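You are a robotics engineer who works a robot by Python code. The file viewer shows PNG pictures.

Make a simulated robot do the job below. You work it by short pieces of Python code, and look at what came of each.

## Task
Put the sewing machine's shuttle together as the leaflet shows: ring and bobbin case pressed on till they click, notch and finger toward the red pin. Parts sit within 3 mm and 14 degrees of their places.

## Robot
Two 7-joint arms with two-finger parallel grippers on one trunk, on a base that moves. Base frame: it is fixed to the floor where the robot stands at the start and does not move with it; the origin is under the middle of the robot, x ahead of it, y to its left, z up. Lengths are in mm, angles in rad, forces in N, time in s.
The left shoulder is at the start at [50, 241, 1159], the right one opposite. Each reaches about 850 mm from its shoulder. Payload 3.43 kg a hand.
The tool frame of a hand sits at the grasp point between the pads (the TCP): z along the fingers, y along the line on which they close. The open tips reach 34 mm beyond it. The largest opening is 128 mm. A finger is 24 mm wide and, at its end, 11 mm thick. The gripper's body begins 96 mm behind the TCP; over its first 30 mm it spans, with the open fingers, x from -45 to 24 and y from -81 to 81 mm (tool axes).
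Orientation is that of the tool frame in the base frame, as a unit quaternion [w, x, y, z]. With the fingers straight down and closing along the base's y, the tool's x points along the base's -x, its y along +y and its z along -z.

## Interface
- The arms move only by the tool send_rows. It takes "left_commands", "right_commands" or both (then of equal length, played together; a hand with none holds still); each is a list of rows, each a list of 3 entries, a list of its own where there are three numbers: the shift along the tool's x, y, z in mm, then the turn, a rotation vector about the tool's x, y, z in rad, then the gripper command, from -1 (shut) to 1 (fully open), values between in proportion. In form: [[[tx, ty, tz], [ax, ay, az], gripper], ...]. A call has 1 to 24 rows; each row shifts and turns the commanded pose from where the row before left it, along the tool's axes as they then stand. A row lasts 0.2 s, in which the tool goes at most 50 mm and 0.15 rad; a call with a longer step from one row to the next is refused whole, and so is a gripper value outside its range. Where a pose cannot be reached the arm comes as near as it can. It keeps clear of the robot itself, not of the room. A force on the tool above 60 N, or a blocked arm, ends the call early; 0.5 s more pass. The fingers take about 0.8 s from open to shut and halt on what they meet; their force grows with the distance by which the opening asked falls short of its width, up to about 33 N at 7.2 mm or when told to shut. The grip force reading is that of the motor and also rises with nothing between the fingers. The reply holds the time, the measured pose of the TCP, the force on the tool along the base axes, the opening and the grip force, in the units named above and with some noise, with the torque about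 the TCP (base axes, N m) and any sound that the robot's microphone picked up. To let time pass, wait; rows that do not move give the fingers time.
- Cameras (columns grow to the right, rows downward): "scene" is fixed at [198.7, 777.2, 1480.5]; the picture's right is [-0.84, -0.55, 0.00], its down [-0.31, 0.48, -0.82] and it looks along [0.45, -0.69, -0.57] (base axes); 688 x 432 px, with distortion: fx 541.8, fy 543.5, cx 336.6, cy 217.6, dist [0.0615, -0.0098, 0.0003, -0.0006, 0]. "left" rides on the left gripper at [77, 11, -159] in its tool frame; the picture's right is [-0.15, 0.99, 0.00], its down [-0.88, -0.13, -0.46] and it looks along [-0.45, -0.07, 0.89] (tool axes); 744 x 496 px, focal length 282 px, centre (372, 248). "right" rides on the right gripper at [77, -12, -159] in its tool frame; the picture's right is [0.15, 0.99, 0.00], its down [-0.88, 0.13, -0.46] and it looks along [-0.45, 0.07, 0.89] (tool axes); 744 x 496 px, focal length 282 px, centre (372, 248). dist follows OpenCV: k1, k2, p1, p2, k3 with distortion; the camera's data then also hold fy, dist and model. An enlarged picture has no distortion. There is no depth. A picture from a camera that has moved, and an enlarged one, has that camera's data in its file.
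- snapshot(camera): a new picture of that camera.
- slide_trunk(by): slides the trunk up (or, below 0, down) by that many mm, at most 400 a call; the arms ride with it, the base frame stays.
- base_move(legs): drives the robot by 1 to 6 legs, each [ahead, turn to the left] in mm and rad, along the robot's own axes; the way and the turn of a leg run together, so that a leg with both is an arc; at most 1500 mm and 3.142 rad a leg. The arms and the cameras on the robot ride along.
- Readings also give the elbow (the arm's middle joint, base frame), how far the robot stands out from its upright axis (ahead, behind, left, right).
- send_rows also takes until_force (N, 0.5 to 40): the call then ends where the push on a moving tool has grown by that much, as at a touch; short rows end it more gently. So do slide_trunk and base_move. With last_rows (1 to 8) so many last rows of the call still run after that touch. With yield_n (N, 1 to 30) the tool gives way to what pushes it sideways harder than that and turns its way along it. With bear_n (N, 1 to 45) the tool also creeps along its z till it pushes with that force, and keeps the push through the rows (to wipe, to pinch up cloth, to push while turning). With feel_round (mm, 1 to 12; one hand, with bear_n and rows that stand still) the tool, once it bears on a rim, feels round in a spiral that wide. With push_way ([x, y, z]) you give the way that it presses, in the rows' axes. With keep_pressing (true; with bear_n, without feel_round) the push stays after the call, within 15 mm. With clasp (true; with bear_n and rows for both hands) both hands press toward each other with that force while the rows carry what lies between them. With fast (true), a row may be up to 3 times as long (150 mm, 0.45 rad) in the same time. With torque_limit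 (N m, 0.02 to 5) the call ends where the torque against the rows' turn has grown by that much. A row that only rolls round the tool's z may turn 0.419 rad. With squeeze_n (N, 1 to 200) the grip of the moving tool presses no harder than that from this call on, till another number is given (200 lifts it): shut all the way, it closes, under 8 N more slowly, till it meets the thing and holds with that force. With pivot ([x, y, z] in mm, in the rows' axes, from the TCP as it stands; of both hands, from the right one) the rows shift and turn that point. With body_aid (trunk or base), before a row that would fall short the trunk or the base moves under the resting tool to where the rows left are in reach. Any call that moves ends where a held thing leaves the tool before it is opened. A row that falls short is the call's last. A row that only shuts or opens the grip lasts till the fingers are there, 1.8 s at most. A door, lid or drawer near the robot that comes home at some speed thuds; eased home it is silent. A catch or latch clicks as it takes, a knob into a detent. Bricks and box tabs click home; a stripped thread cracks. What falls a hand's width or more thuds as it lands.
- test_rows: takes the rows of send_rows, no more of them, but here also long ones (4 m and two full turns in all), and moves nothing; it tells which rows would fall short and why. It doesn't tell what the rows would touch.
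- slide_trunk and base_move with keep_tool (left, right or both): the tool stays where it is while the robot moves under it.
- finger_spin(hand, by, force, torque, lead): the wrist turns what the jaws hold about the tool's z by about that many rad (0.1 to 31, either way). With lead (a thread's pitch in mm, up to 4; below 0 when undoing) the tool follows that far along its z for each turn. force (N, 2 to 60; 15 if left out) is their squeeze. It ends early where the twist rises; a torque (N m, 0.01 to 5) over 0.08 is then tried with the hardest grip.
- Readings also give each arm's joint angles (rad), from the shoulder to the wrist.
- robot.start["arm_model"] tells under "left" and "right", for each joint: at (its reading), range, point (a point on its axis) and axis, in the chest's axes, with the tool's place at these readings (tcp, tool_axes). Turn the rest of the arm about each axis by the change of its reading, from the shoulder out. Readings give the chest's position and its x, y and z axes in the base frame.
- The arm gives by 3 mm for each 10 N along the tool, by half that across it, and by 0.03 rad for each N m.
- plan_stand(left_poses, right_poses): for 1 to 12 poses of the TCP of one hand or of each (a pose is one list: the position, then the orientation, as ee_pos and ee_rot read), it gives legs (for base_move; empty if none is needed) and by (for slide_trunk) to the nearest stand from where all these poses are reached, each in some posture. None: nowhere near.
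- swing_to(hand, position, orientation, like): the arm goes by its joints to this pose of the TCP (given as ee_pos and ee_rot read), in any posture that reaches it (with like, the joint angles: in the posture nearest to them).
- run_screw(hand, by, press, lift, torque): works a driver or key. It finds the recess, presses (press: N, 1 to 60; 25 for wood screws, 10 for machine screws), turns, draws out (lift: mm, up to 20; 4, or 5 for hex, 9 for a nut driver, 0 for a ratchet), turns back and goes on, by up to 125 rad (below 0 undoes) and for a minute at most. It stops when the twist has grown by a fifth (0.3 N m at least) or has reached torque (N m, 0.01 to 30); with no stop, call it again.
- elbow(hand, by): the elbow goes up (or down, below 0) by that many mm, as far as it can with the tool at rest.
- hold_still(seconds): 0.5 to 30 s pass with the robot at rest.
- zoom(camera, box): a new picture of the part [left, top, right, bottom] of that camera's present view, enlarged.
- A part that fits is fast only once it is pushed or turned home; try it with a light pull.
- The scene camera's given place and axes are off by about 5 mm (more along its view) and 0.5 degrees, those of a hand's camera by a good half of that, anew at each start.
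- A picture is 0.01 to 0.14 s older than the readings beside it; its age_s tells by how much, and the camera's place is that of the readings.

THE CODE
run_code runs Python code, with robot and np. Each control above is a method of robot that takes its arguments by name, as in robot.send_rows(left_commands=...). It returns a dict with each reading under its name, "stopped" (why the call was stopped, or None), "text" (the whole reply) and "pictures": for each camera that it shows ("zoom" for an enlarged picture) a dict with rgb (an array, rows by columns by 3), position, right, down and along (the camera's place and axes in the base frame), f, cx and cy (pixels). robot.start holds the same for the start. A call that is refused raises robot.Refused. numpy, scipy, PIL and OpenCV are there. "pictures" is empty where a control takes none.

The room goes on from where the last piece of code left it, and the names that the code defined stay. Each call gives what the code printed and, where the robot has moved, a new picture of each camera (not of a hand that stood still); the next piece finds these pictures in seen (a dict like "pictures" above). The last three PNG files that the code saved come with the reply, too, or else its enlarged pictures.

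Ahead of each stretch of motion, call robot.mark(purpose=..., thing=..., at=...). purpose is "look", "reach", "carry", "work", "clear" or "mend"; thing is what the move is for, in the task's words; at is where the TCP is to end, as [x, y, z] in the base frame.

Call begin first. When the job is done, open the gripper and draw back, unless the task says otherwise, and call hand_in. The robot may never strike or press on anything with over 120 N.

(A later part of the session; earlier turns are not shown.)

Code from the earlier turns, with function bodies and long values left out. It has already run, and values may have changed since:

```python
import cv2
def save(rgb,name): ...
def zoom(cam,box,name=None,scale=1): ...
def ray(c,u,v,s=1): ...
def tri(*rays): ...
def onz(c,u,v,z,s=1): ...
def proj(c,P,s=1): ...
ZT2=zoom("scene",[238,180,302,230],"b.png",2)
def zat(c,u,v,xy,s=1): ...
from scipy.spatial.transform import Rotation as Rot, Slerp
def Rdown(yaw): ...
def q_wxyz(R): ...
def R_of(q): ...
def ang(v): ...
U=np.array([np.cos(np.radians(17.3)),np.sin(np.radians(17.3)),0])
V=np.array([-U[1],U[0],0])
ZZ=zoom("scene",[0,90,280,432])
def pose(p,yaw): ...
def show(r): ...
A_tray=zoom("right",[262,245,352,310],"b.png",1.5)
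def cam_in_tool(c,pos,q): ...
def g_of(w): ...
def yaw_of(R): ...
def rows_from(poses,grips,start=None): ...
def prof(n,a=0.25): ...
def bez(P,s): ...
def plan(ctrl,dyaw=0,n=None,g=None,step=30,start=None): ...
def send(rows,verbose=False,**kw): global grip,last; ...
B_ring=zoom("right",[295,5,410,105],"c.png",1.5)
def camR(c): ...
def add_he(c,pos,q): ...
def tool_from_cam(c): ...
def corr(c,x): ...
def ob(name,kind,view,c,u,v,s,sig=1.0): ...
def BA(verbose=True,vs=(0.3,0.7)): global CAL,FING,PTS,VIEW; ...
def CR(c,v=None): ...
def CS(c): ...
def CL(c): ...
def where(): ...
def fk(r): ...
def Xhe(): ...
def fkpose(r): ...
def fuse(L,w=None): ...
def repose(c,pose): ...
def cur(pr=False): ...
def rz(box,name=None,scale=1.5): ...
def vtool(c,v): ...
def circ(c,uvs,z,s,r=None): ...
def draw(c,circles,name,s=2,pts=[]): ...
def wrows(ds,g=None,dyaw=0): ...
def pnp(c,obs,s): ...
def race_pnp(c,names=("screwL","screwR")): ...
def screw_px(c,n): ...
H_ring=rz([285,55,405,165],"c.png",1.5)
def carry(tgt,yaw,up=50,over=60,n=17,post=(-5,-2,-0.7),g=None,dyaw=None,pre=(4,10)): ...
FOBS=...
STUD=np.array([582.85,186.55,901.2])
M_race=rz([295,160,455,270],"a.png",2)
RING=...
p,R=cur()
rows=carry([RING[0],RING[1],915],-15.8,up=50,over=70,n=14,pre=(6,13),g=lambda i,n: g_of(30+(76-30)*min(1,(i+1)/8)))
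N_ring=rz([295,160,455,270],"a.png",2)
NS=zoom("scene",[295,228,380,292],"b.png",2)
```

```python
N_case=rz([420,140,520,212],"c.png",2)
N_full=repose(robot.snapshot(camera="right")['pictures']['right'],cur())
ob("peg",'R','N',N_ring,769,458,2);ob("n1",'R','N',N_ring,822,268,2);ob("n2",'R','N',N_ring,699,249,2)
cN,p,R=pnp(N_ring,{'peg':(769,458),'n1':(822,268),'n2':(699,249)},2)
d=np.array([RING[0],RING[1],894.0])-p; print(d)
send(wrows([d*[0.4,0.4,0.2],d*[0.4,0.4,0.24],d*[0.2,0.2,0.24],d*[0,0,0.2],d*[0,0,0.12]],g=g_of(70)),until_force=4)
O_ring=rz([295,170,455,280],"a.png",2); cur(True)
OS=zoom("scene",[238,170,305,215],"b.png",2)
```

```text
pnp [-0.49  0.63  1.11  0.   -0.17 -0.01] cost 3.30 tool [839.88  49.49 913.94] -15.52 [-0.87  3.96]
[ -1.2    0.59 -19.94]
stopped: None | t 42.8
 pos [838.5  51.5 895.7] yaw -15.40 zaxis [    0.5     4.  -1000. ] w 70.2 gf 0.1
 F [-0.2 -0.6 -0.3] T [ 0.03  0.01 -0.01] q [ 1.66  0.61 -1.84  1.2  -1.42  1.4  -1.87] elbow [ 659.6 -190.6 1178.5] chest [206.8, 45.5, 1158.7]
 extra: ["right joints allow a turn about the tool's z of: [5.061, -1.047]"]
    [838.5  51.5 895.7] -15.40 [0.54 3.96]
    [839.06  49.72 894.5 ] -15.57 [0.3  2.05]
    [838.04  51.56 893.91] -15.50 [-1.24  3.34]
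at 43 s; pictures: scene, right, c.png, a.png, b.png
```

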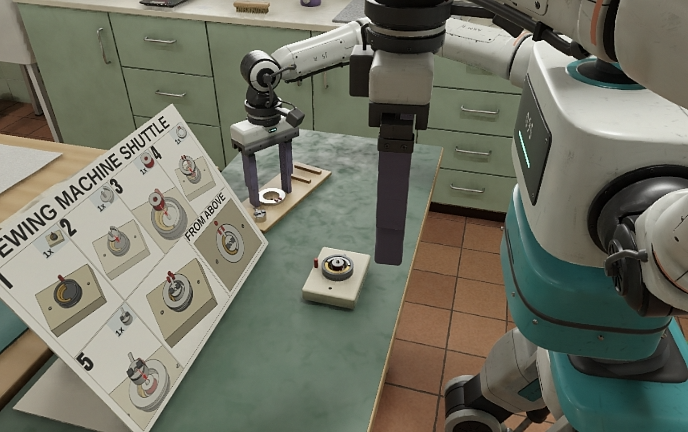

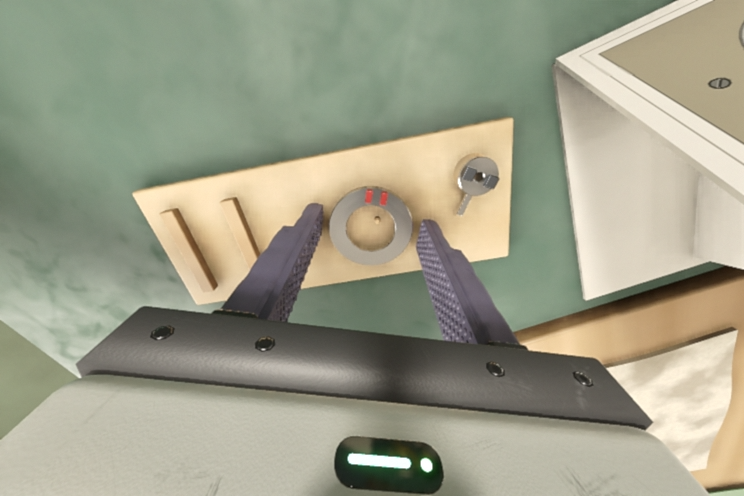

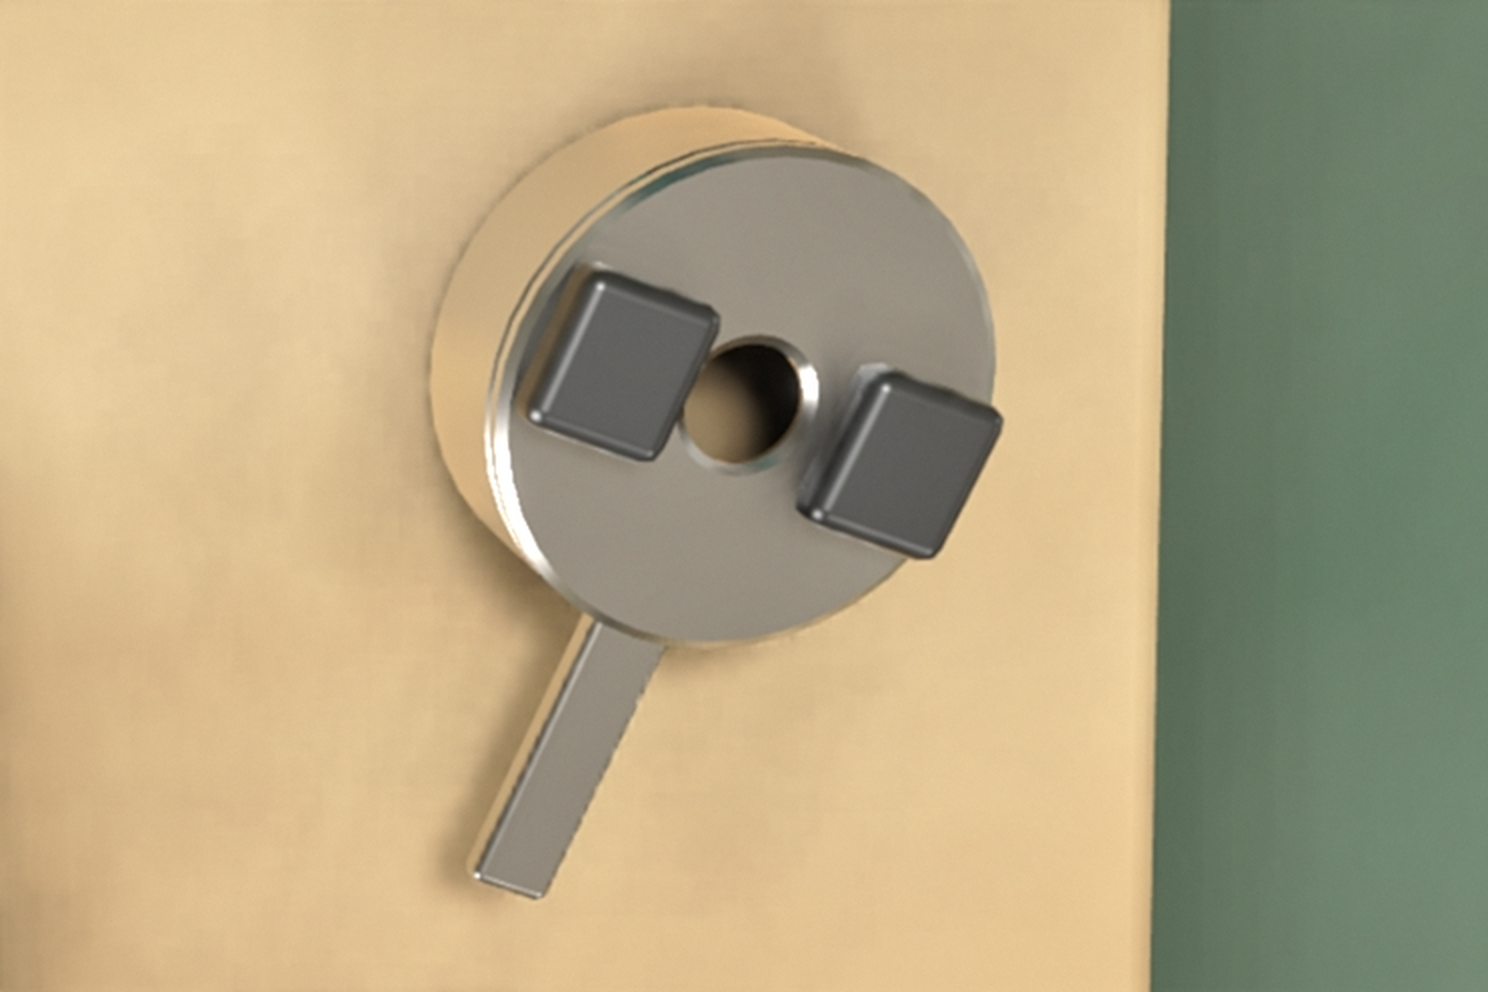

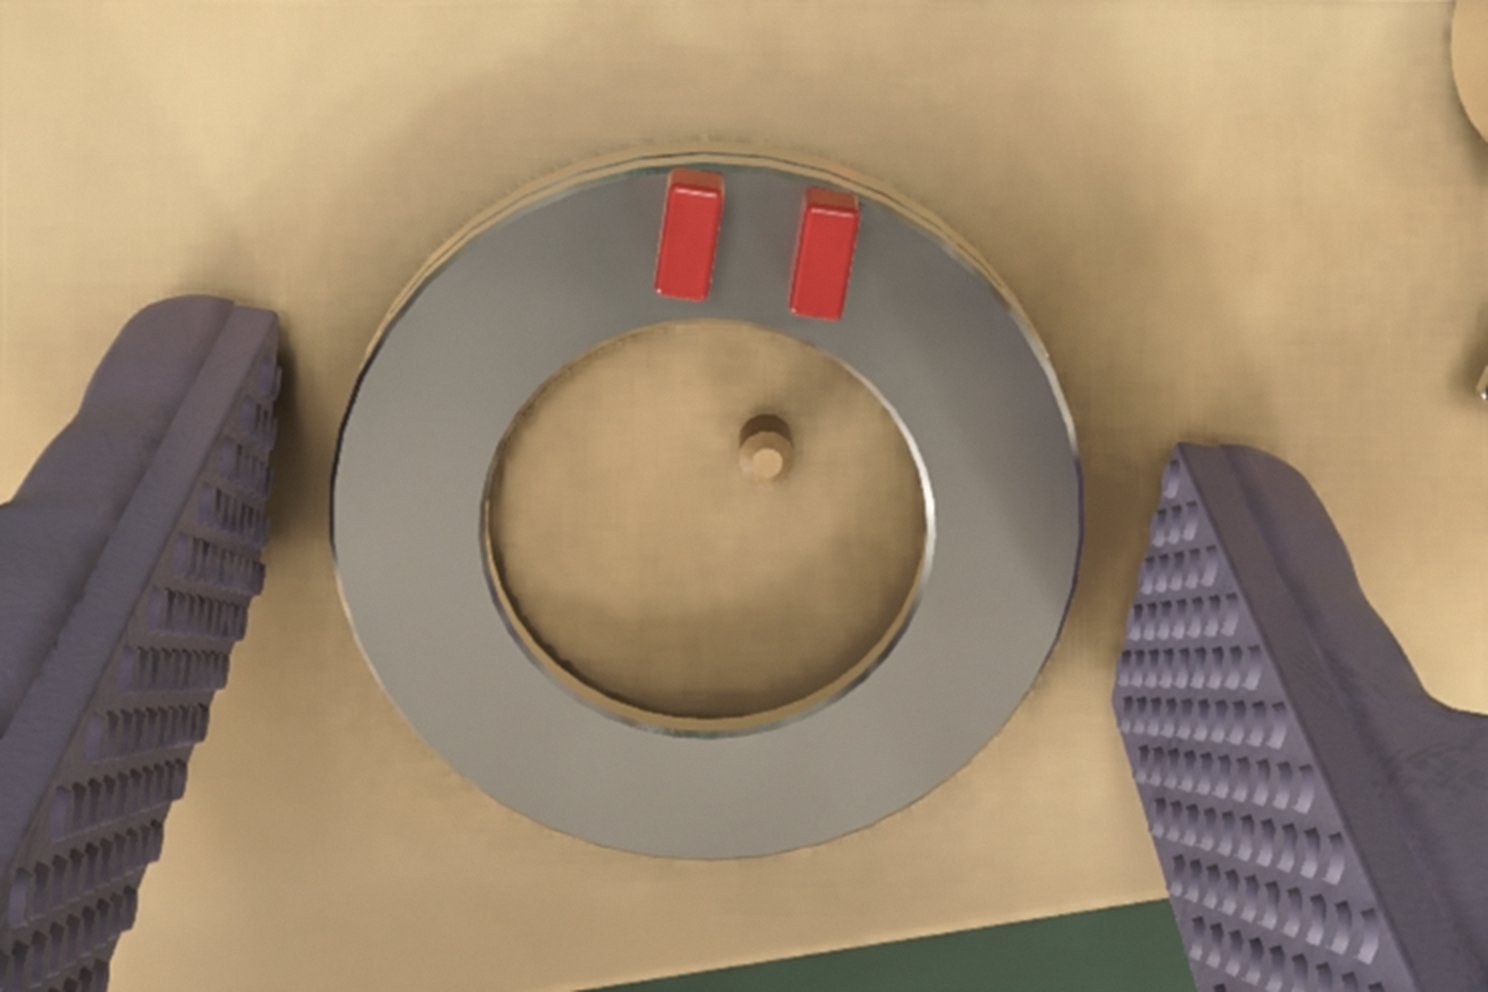

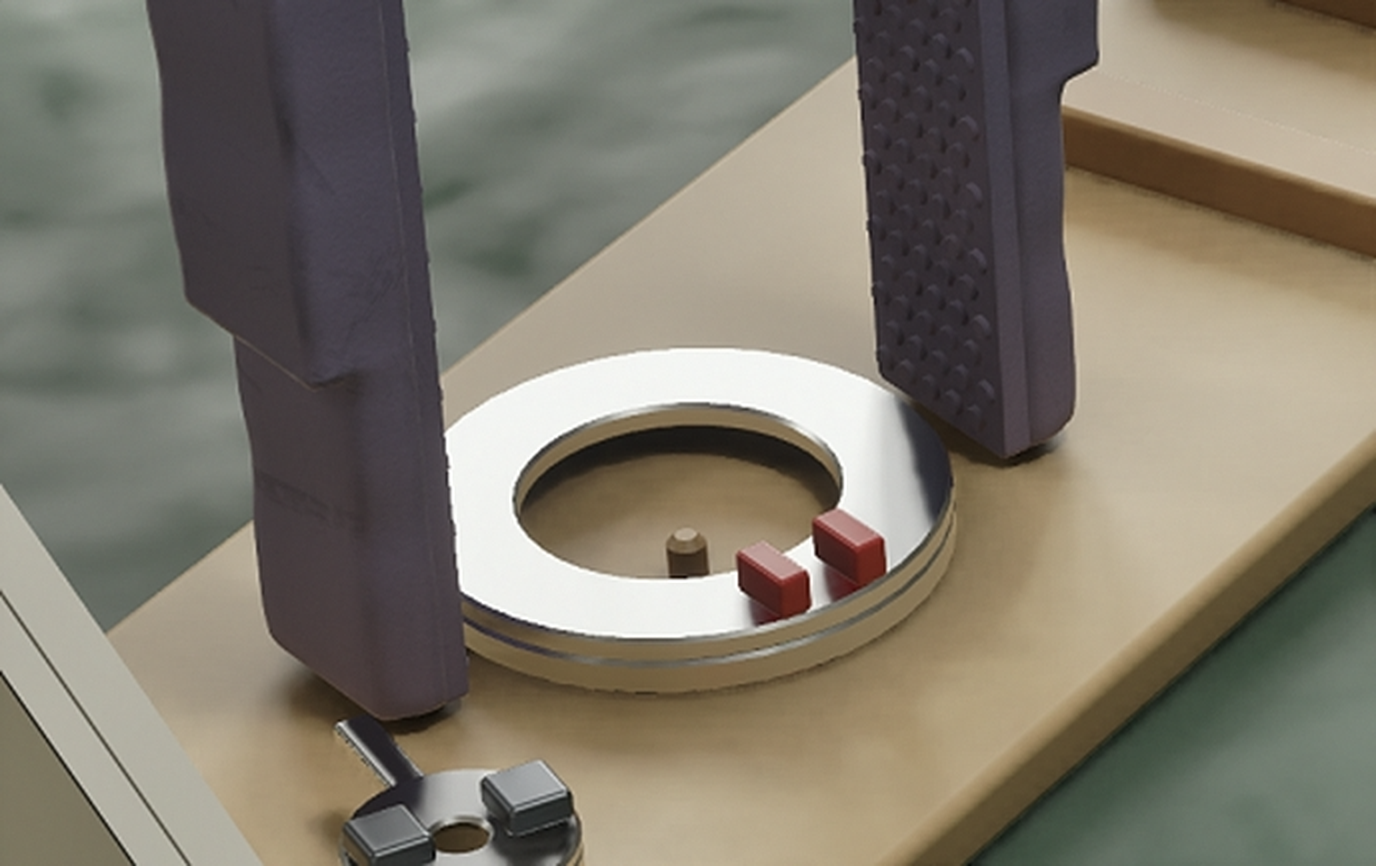

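```python
ob("peg",'R','O',O_ring,767,464,2);ob("n1",'R','O',O_ring,824,261,2);ob("n2",'R','O',O_ring,689,242,2)
ob("case",'R','N',N_case,749,405,2)
FOBS+=[('R',O_ring,O_ring,'O',70.2,1,-1,278,311,2),('R',O_ring,O_ring,'O',70.2,1,1,1178,442,2),('R',O_ring,O_ring,'O',70.2,-1,1,1112,695,2),('S',OS,O_ring,'O',70.2,1,-1,1005,459,2),('S',OS,O_ring,'O',70.2,1,1,469,694,2),('S',OS,O_ring,'O',70.2,-1,-1,879,374,2)]
send([[[0,0,0.3],[0,0,0],-1]],squeeze_n=32)
P_ring=rz([295,170,455,280],"a.png",2); cur(True)
BA(vs=(0.7,1.2)); p,R=vtool(O_ring,'O'); print(p,R.inv().apply(RING-p))
```

```text
stopped: None | t 43.9
 pos [838.5  51.2 895.5] yaw -15.40 zaxis [    0.3     2.  -1000. ] w 58.6 gf 32.7
 F [ 0.1 -0.5 -0.4] T [ 0.01 -0.01  0.  ] q [ 1.66  0.61 -1.84  1.2  -1.42  1.4  -1.87] elbow [ 659.6 -190.6 1178.5] chest [206.8, 45.5, 1158.7]
 extra: ["right joints allow a turn about the tool's z of: [5.061, -1.047]"]
    [838.5  51.2 895.5] -15.40 [0.27 1.98]
    [839.04  49.5  894.4 ] -15.58 [0.19 1.32]
    [837.74  51.72 893.86] -15.45 [-1.47  3.31]
cost 32.647803871346596 n 146
  res trayc S [-1.55  1.14]
  fres R A -1 -1 [-0.26 -1.86]
  fres R A 1 1 [-2.37 -0.86]
  fres R O -1 1 [1.87 3.42]
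{'S': array([-1.95,  2.68, -0.55, -3.3 ,  1.11, -3.41]), 'R': array([ 0.98, -2.86,  2.64,  1.92, -1.42, -2.72]), 'L': array([-3.67, -1.08,  0.08,  2.48, -0.85, -0.98])} sdR [0.37 0.41 0.44 1.78 1.7  0.72] fing [-0.29  0.74 -0.1 ]
{'A': array([ 0.16,  0.13,  0.25, -0.19,  0.5 , -0.59]), 'B': array([-0.81, -0.01, -0.18,  0.29, -0.66,  0.03]), 'C': array([-0.36, -0.48, -0.26,  0.42, -0.2 , -0.2 ]), 'E': array([-0.01,  0.53,  0.1 , -0.34, -0.14,  0.16]), 'H': array([ 0.01,  0.22,  0.01, -0.17, -0.05,  0.13]), 'I': array([-0.17,  0.24,  0.01, -0.14, -0.1 , -0.01]), 'K': array([ 0.03, -0.18, -0.29, -0.14, -0.03, -0.29]), 'L0': array([-0.06, -0.2 ,  0.01,  0.35, -0.04,  0.22]), 'LA': array([-0.23,  0.11, -0.01, -0.13, -0.03, -0.31]), 'N': array([-0.33,  0.48,  0.19, -0.23, -0.19, -0.05]), 'O': array([-0.48,  0.22,  0.64, -0.04, -0.32, -0.15]), 'S': array([0., 0., 0., 0., 0., 0.])}
bob [868.07 -19.48 870.1 ] [0.31 0.31 0.59]
bobK [580.09 185.52 921.88] [0.42 0.4  0.73]
case [808.61 122.29 872.54] [0.33 0.33 0.59]
drv [563.48 179.01 889.84] [0.37 0.37 0.69]
n1 [816.15  61.6  870.25] [0.3  0.28 0.56]
n2 [813.45  52.03 870.25] [0.3  0.28 0.56]
peg [833.38  55.5  864.21] [0.3  0.28 0.57]
pin [619.67 198.03 893.26] [0.4  0.4  0.67]
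race [583.29 186.57 890.09] [0.4  0.4  0.68]
railA [805.63 -39.75 866.44] [0.37 0.39 0.73]
rim1 [843.71 -49.76 867.29] [0.31 0.33 0.6 ]
rim1E [562.82 174.94 908.81] [0.39 0.39 0.7 ]
rim1K [564.94 175.94 890.04] [0.42 0.42 0.75]
rim2 [819.68 -82.11 867.27] [0.34 0.37 0.62]
screwL [569.98 229.68 876.4 ] [0.38 0.4  0.68]
screwR [596.63 143.89 876.86] [0.38 0.36 0.71]
stud [835.81 -68.86 878.58] [0.32 0.34 0.6 ]
trayc [ 794.53 -111.    858.5 ] [0.5  0.63 0.85]
[838.88  50.43 894.12] [ 0.07 -0.46 28.62]
at 44 s; pictures: scene, right, a.png
```

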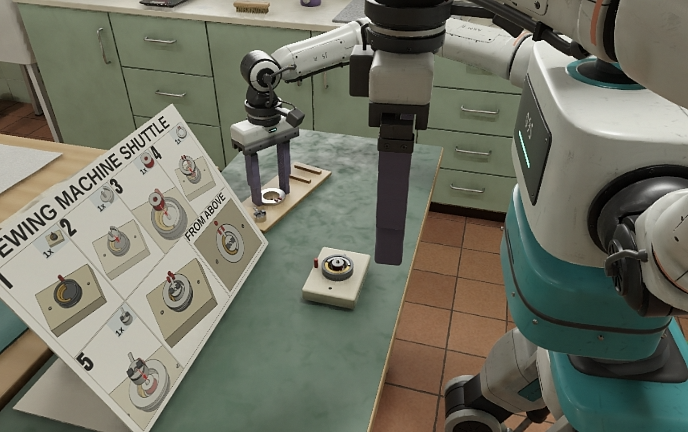

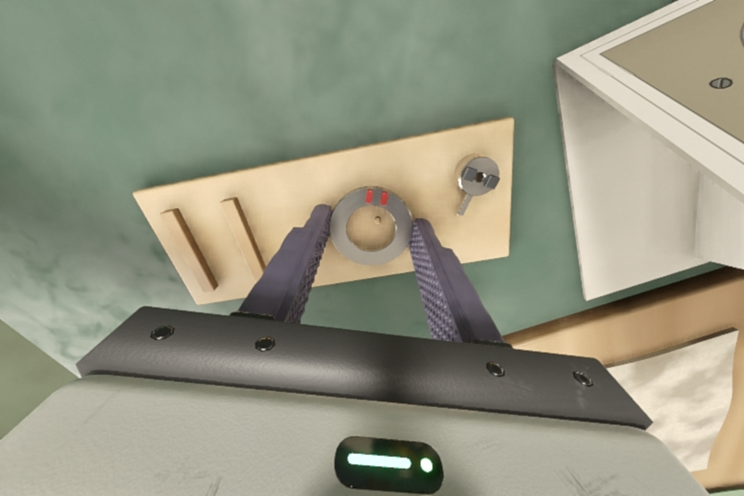

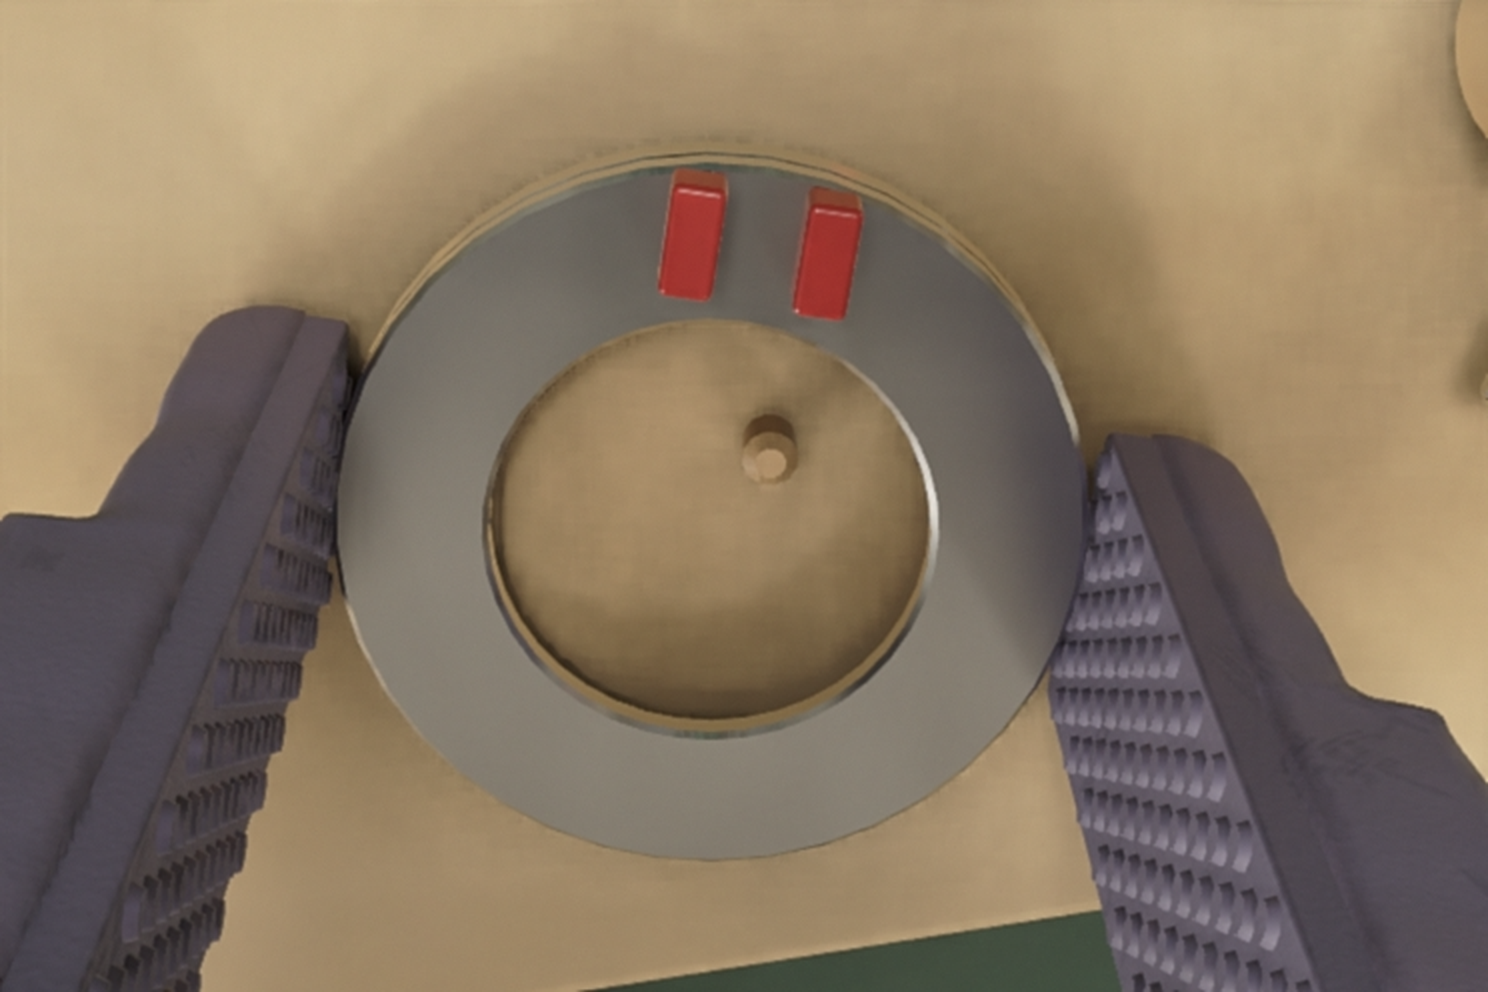

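```python
FOBS=[f for f in FOBS if not (f[0]=='R' and f[3]=='O' and f[5]==-1)]
BA(False,vs=(0.7,1.2)); RC=np.r_[((PTS['screwL']+PTS['screwR'])/2)[:2],PTS['race'][2]]; print(RC)
Z1=zoom("scene",[225,205,315,265],"a.png",1);Z2=zoom("scene",[130,80,220,140],"b.png",1)
cz=CS(ZZ)
br,e=tri(ray(cz,353,196),ray(CR(N_full,'N'),538,62)); print("corner",br,e)
o,d=ray(cz,232,17);tr=o+d*((br-o)@V)/(d@V);print("leaf",br,tr,br@U,br@V,tr@U,np.linalg.norm(tr-br))
# edge as the cut of two view planes
n1=np.cross(ray(cz,353,196)[1],ray(cz,232,17)[1]); cn=CR(N_full,'N'); n2=np.cross(ray(cn,538,62)[1],ray(cn,743,229)[1]); E=np.cross(n1,n2);E/=np.linalg.norm(E)*np.sign(E[2]); print("edge dir",E,E@U,E@V)
LE=(tr-br)/np.linalg.norm(tr-br); LL=np.linalg.norm(tr-br)
def box(x0,x1,y0,y1,z0,z1,st=6):
    g=np.meshgrid(*[np.linspace(a,b,max(2,int(abs(b-a)/st)+1)) for a,b in((x0,x1),(y0,y1),(z0,z1))]); return np.stack([k.ravel() for k in g],1)
def handpts(w): return np.vstack([box(-24,24,-81,81,-145,-96),box(-45,-24,-30,30,-145,-110),box(-42,42,-42,42,-290,-145,10),box(62,104,-33,8,-192,-150),box(-12,12,-w/2-18,w/2+18,-96,34)])
def clear(p,R,w=40):
    P=p+R.apply(handpts(w))-br; a=np.clip(P@LE,0,LL); b=np.clip(P@V,0,425)
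    D=np.linalg.norm(P-np.outer(a,LE)-np.outer(b,V),axis=1); i=D.argmin(); return D[i],handpts(w)[i]
def clear_rows(rows,w=40,start=None):
    p,R=start or cur(); out=[]
    for t,a,g in rows:
        p=p+R.apply(t); R=R*Rot.from_rotvec(a); out.append(int(clear(p,R,w)[0]))
    return out
for y in (20,10,0,-24,-35,-45,-50,-55,-60,-160,-170,-180,-204,-225,-235,-240):
    print(y,clear(np.r_[PTS['case'][:2],902],Rdown(y),34))
```

```text
[583.26 186.76 890.07]
corner [750.02 170.57 851.84] [0.66, 0.66]
leaf [750.02 170.57 851.84] [ 893.92  215.39 1114.86] 766.815414776948 -60.18842685105942 917.5332182182606 303.1432654825287
edge dir [0.48 0.14 0.87] 0.5016419453060588 -0.008760151954508147
20 (np.float64(18.393266670000855), array([-24.,  63., -96.]))
10 (np.float64(7.034009449915345), array([-24.,  81., -96.]))
0 (np.float64(0.431322417872312), array([ -24.  ,   75.  , -102.12]))
-24 (np.float64(0.2357626872180359), array([   6.  ,   81.  , -108.25]))
-35 (np.float64(0.16327345087327053), array([  24.  ,   81.  , -108.25]))
-45 (np.float64(4.646379931166051), array([  24.  ,   81.  , -126.62]))
-50 (np.float64(10.159381321044158), array([  24.  ,   81.  , -138.88]))
-55 (np.float64(16.008446819606373), array([  24.,   81., -145.]))
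-60 (np.float64(22.475869317967955), array([  24.,   81., -145.]))
-160 (np.float64(18.393266670000855), array([ 24., -63., -96.]))
-170 (np.float64(7.034009449915345), array([ 24., -81., -96.]))
-180 (np.float64(0.431322417872312), array([  24.  ,  -75.  , -102.12]))
-204 (np.float64(0.2357626872180359), array([  -6.  ,  -81.  , -108.25]))
-225 (np.float64(4.646379931166074), array([ -24.  ,  -81.  , -126.62]))
-235 (np.float64(16.00844681960634), array([ -24.,  -81., -145.]))
-240 (np.float64(22.475869317967955), array([ -24.,  -81., -145.]))
at 44 s; pictures: a.png, b.png
```

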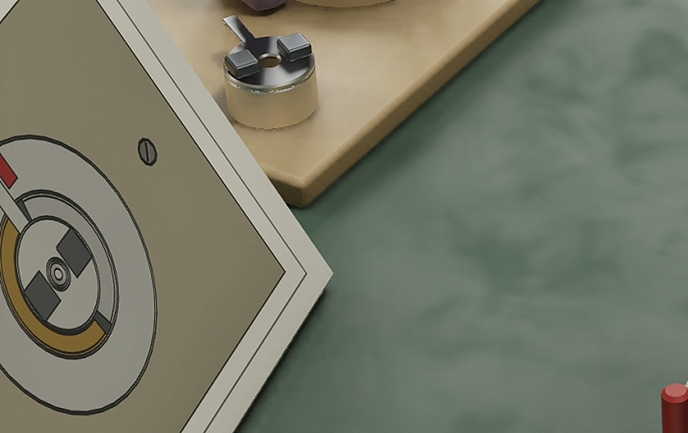

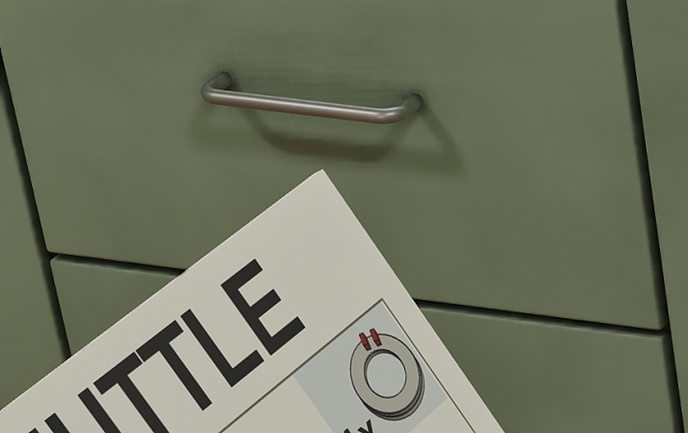

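```python
def trace(rows):
    p,R=cur(); out=[]
    for t,a,g in rows: p=p+R.apply(t); R=R*Rot.from_rotvec(a); out.append(np.r_[p,yaw_of(R)])
    return np.array(out)
def spread(rows,dyaw,i0,i1):
    """same positions, but the turn spread over rows i0..i1-1"""
    p0,R0_=cur(); P=trace(rows)[:,:3]; y0=yaw_of(R0_); tilt=(R0_*Rdown(y0).inv()).as_rotvec()
    s=np.r_[np.zeros(i0),prof(i1-i0,0.15),np.ones(len(rows)-i1)]
    return rows_from([(P[i],Rot.from_rotvec(tilt*(1-s[i]))*Rdown(y0+dyaw*s[i])) for i in range(len(rows))],[r[2] for r in rows],(p0,R0_))
rows=spread(carry([RC[0]+0.8,RC[1]+0.4,932],None,dyaw=0,up=70,over=50,n=18,post=(-8,-5,-2,-0.7)),-147.0,1,22)
print(max(np.linalg.norm(r[1]) for r in rows),clear_rows(rows,60)); print(trace(rows)[-9:]); t=robot.test_rows(right_commands=rows)['text'];print(t)
assert 'every row' in t and min(clear_rows(rows,60))>20
robot.mark(purpose="carry",thing="ring",at=[RC[0],RC[1],922])
send(rows); cur(True)
Q_race=rz([295,160,455,270],"a.png",2)
QS=zoom("scene",[295,228,380,292],"b.png",2)
```

```text
24 max turn 0.000 max step 22.3 every row is in reach
0.14367550089301293 [60, 61, 62, 64, 64, 61, 60, 62, 59, 56, 58, 64, 75, 88, 103, 118, 132, 141, 146, 150, 150, 149, 148, 148]
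[[ 619.    168.44  971.6  -126.02]
 [ 600.56  178.32  966.06 -134.25]
 [ 588.76  184.64  958.46 -142.48]
 [ 584.4   186.98  950.76 -150.71]
 [ 584.06  187.16  947.7  -157.24]
 [ 584.06  187.16  939.7  -161.16]
 [ 584.06  187.16  934.7  -162.47]
 [ 584.06  187.16  932.7  -162.47]
 [ 584.06  187.16  932.   -162.47]]
every row is in reach
stopped: None | t 49.1
 pos [583.9 188.5 931.3] yaw -162.51 zaxis [    0.6    -4.  -1000. ] w 58.6 gf 33.0
 F [0.2 0.7 0. ] T [-0.02  0.04  0.02] q [ 1.97  0.26 -2.    1.8  -1.24  1.2   1.52] elbow [ 636.1  -92.1 1270.7] chest [206.8, 45.5, 1158.9]
 extra: ["right joints allow a turn about the tool's z of: [1.92, -4.538]"]
    [583.9 188.5 931.3] -162.51 [ 0.61 -3.95]
    [582.94 187.49 930.25] -162.68 [0.43 0.5 ]
    [583.61 187.86 931.15] -162.60 [ 0.26 -0.67]
at 49 s; pictures: scene, right, a.png, b.png
```

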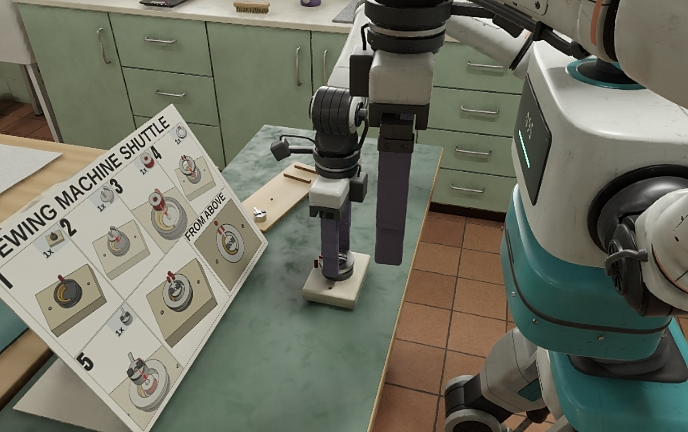

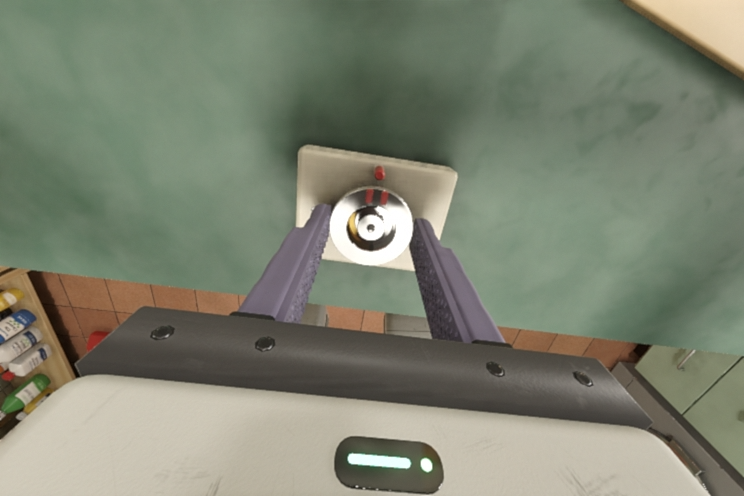

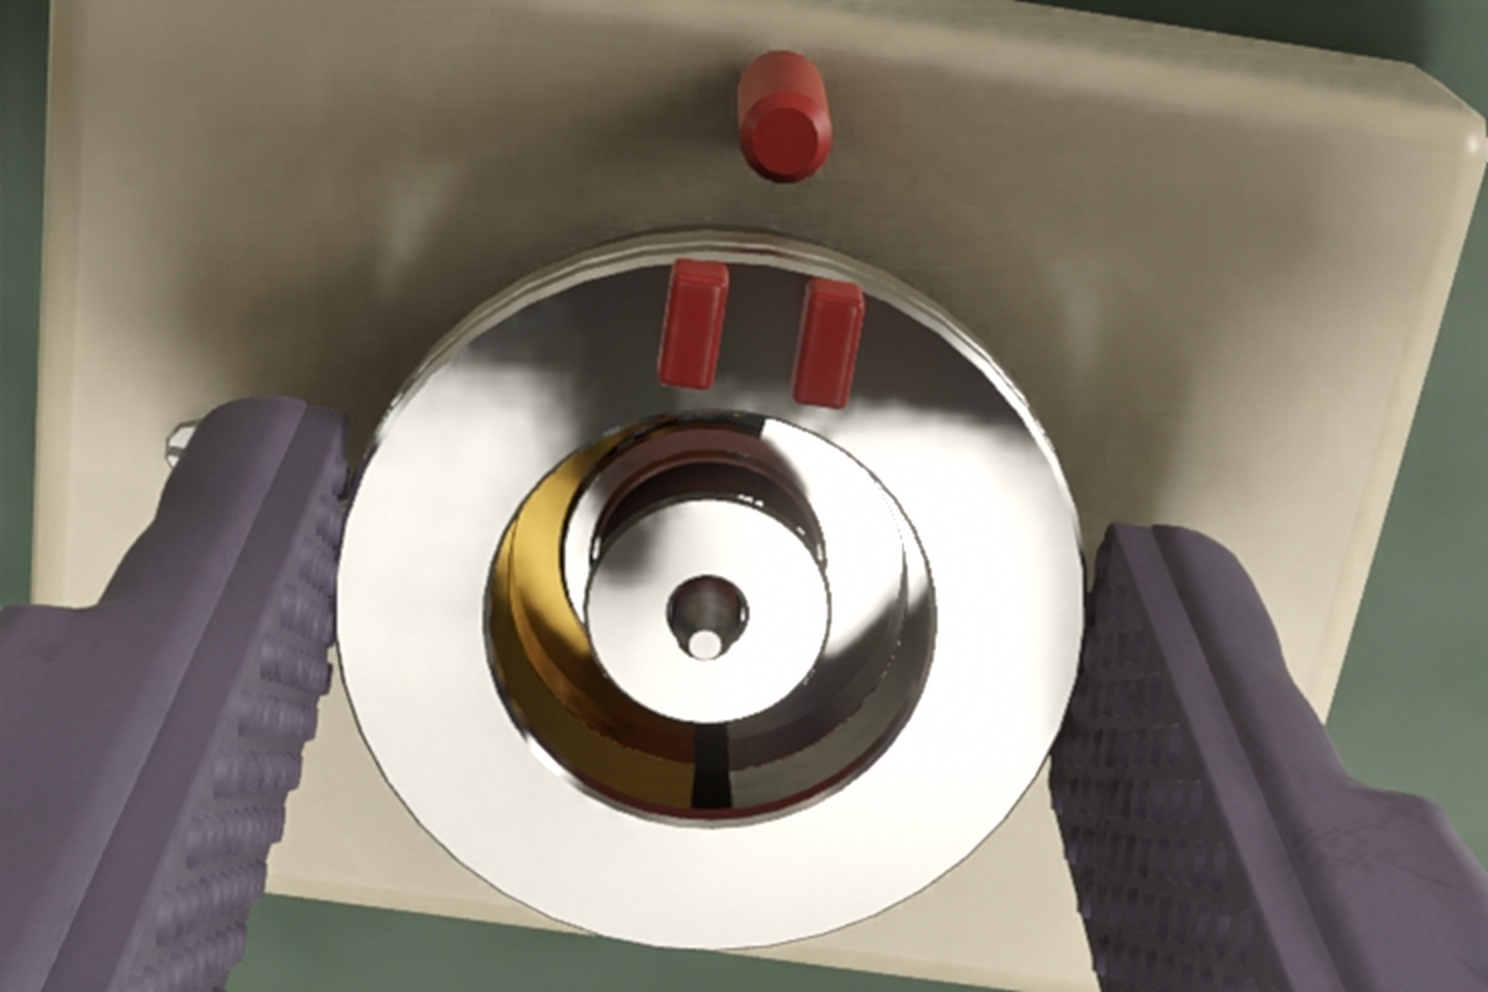

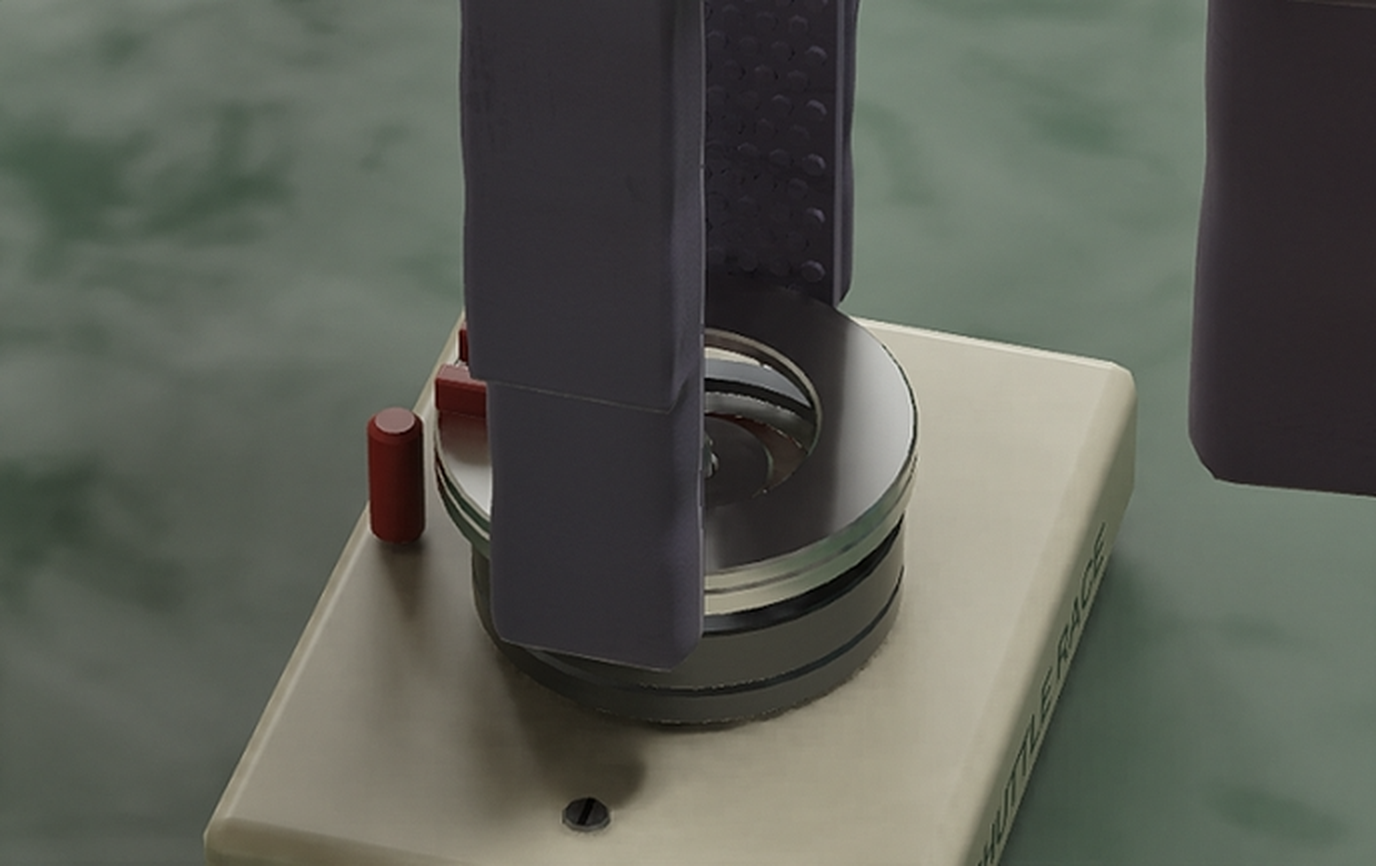

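```python
ob("pin",'R','Q',Q_race,785,141,2);ob("pin",'S','S',QS,395.5,420,2)
ob("studQ",'R','Q',Q_race,705.5,645,2);ob("studQ",'S','S',NS,691,427,2)
ob("bobQ",'R','Q',Q_race,708,613,2);ob("bobQ",'S','S',NS,690,466,2)
FOBS+=[('R',Q_race,Q_race,'Q',58.6,1,-1,349,411,2),('R',Q_race,Q_race,'Q',58.6,1,1,1111,522,2)]
BA(False,vs=(0.7,1.2)); RC=np.r_[((PTS['screwL']+PTS['screwR'])/2)[:2],PTS['race'][2]]; print(RC,PTS['race'],PTS['studQ'],PTS['bobQ'],PTS['pin'],VIEW['Q'],CAL['R'])
cQ=CR(Q_race,'Q'); p,R=vtool(Q_race,'Q'); print(p,yaw_of(R))
zt=p[2]-28.5
ri=circ(cQ,[(483,612),(937,615),(712,828),(712,408),(548,763),(872,767),(548,470),(872,470)],zt,2); print("inner",ri)
ro=circ(cQ,[(337,610),(1086,600),(712,950),(450,852),(975,850)],zt-0.5,2); print("outer",ro)
print("scene outer",circ(CS(QS),[(917,430),(436,425),(860,325),(860,528),(720,573),(485,516)],zt-0.5,2,30))
RG=R.inv().apply(np.r_[ri[0][:2],zt]-p); print(RG)
n1=onz(cQ,828,351,zt+4.7,2);n2=onz(cQ,693,331,zt+4.7,2);print(ang(n2-n1)-90,ang(((n1+n2)/2)[:2]-ri[0][:2]))
```

```text
[583.07 186.88 890.07] [583.05 186.68 890.07] [582.57 186.99 901.09] [582.72 186.88 894.74] [619.36 198.19 893.32] [ 0.75 -0.44 -0.19  0.27  0.43  0.08] [ 0.99 -2.87  2.54  2.07 -1.49 -2.97]
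[584.33 187.42 930.89] -162.59081592082475
inner (array([584.71, 187.59,  17.83]), 0.055)
outer (array([584.46, 187.4 ,  29.4 ]), 0.013)
scene outer (array([584.33, 187.43,  29.76]), 0.255)
[ 0.41 -0.1  28.5 ]
17.3263510539864 17.441551890212423
at 49 s; pictures: none, as the robot has not moved
```

```python
RC=np.array([583.06,186.8,890.07]); RG=np.array([0.3,-0.05,28.5])
def track(ref,uv,c,guess,k=22,sr=25):
    u,v=(np.array(uv)+0.5)/2-0.5; ui,vi=int(round(u)),int(round(v)); T=ref['rgb'][vi-k:vi+k+1,ui-k:ui+k+1].astype(np.uint8)
    gu,gv=int(round(guess[0])),int(round(guess[1])); a,b=max(0,gu-k-sr),max(0,gv-k-sr)
    M=cv2.matchTemplate(c['rgb'][b:gv+k+sr+1,a:gu+k+sr+1].astype(np.uint8),T,cv2.TM_CCOEFF_NORMED); j,i=np.unravel_index(M.argmax(),M.shape)
    print("match %.2f"%M.max(),end=" "); return np.array([a+i+k+u-ui,b+j+k+v-vi])
def ring_pnp(c):
    o={'pin':track(Q_race,(785,141),c,proj(CR(c),PTS['pin'])[0],28),'bobQ':track(Q_race,(708,613),c,proj(CR(c),PTS['bobQ'])[0],28)}
    print({n:(v+0.5)*2-0.5 for n,v in o.items()}); cc,p,R=pnp(c,o,1); print("ring top - race",p+R.apply(RG)-RC); return cc,p,R
send(wrows([[-0.8,-0.4,-1.5],[-0.45,-0.2,-1.3],[0,0,-0.7]]))
R_race=rz([295,160,455,270],"a.png",2); cc,p,R=ring_pnp(R_race)
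RS=zoom("scene",[295,228,380,292],"b.png",2)
```

```text
stopped: None | t 50.0
 pos [583.1 188.4 927.5] yaw -162.51 zaxis [    2.6    -3.7 -1000. ] w 58.6 gf 32.9
 F [0.  0.1 0. ] T [-0.01 -0.01  0.02] q [ 1.97  0.26 -2.    1.8  -1.24  1.19  1.53] elbow [ 637.4  -88.7 1272. ] chest [206.8, 45.5, 1158.9]
 extra: ["right joints allow a turn about the tool's z of: [1.92, -4.538]"]
match 0.98 match 0.97 {'pin': array([787., 139.]), 'bobQ': array([708., 617.])}
pnp [ 0.31 -0.05 -0.59 -0.01  0.11 -0.04] cost 0.35 tool [583.63 187.11 928.18] -162.56 [ 1.22 -1.66]
ring top - race [0.88 0.4  9.61]
at 50 s; pictures: scene, right, a.png, b.png
```

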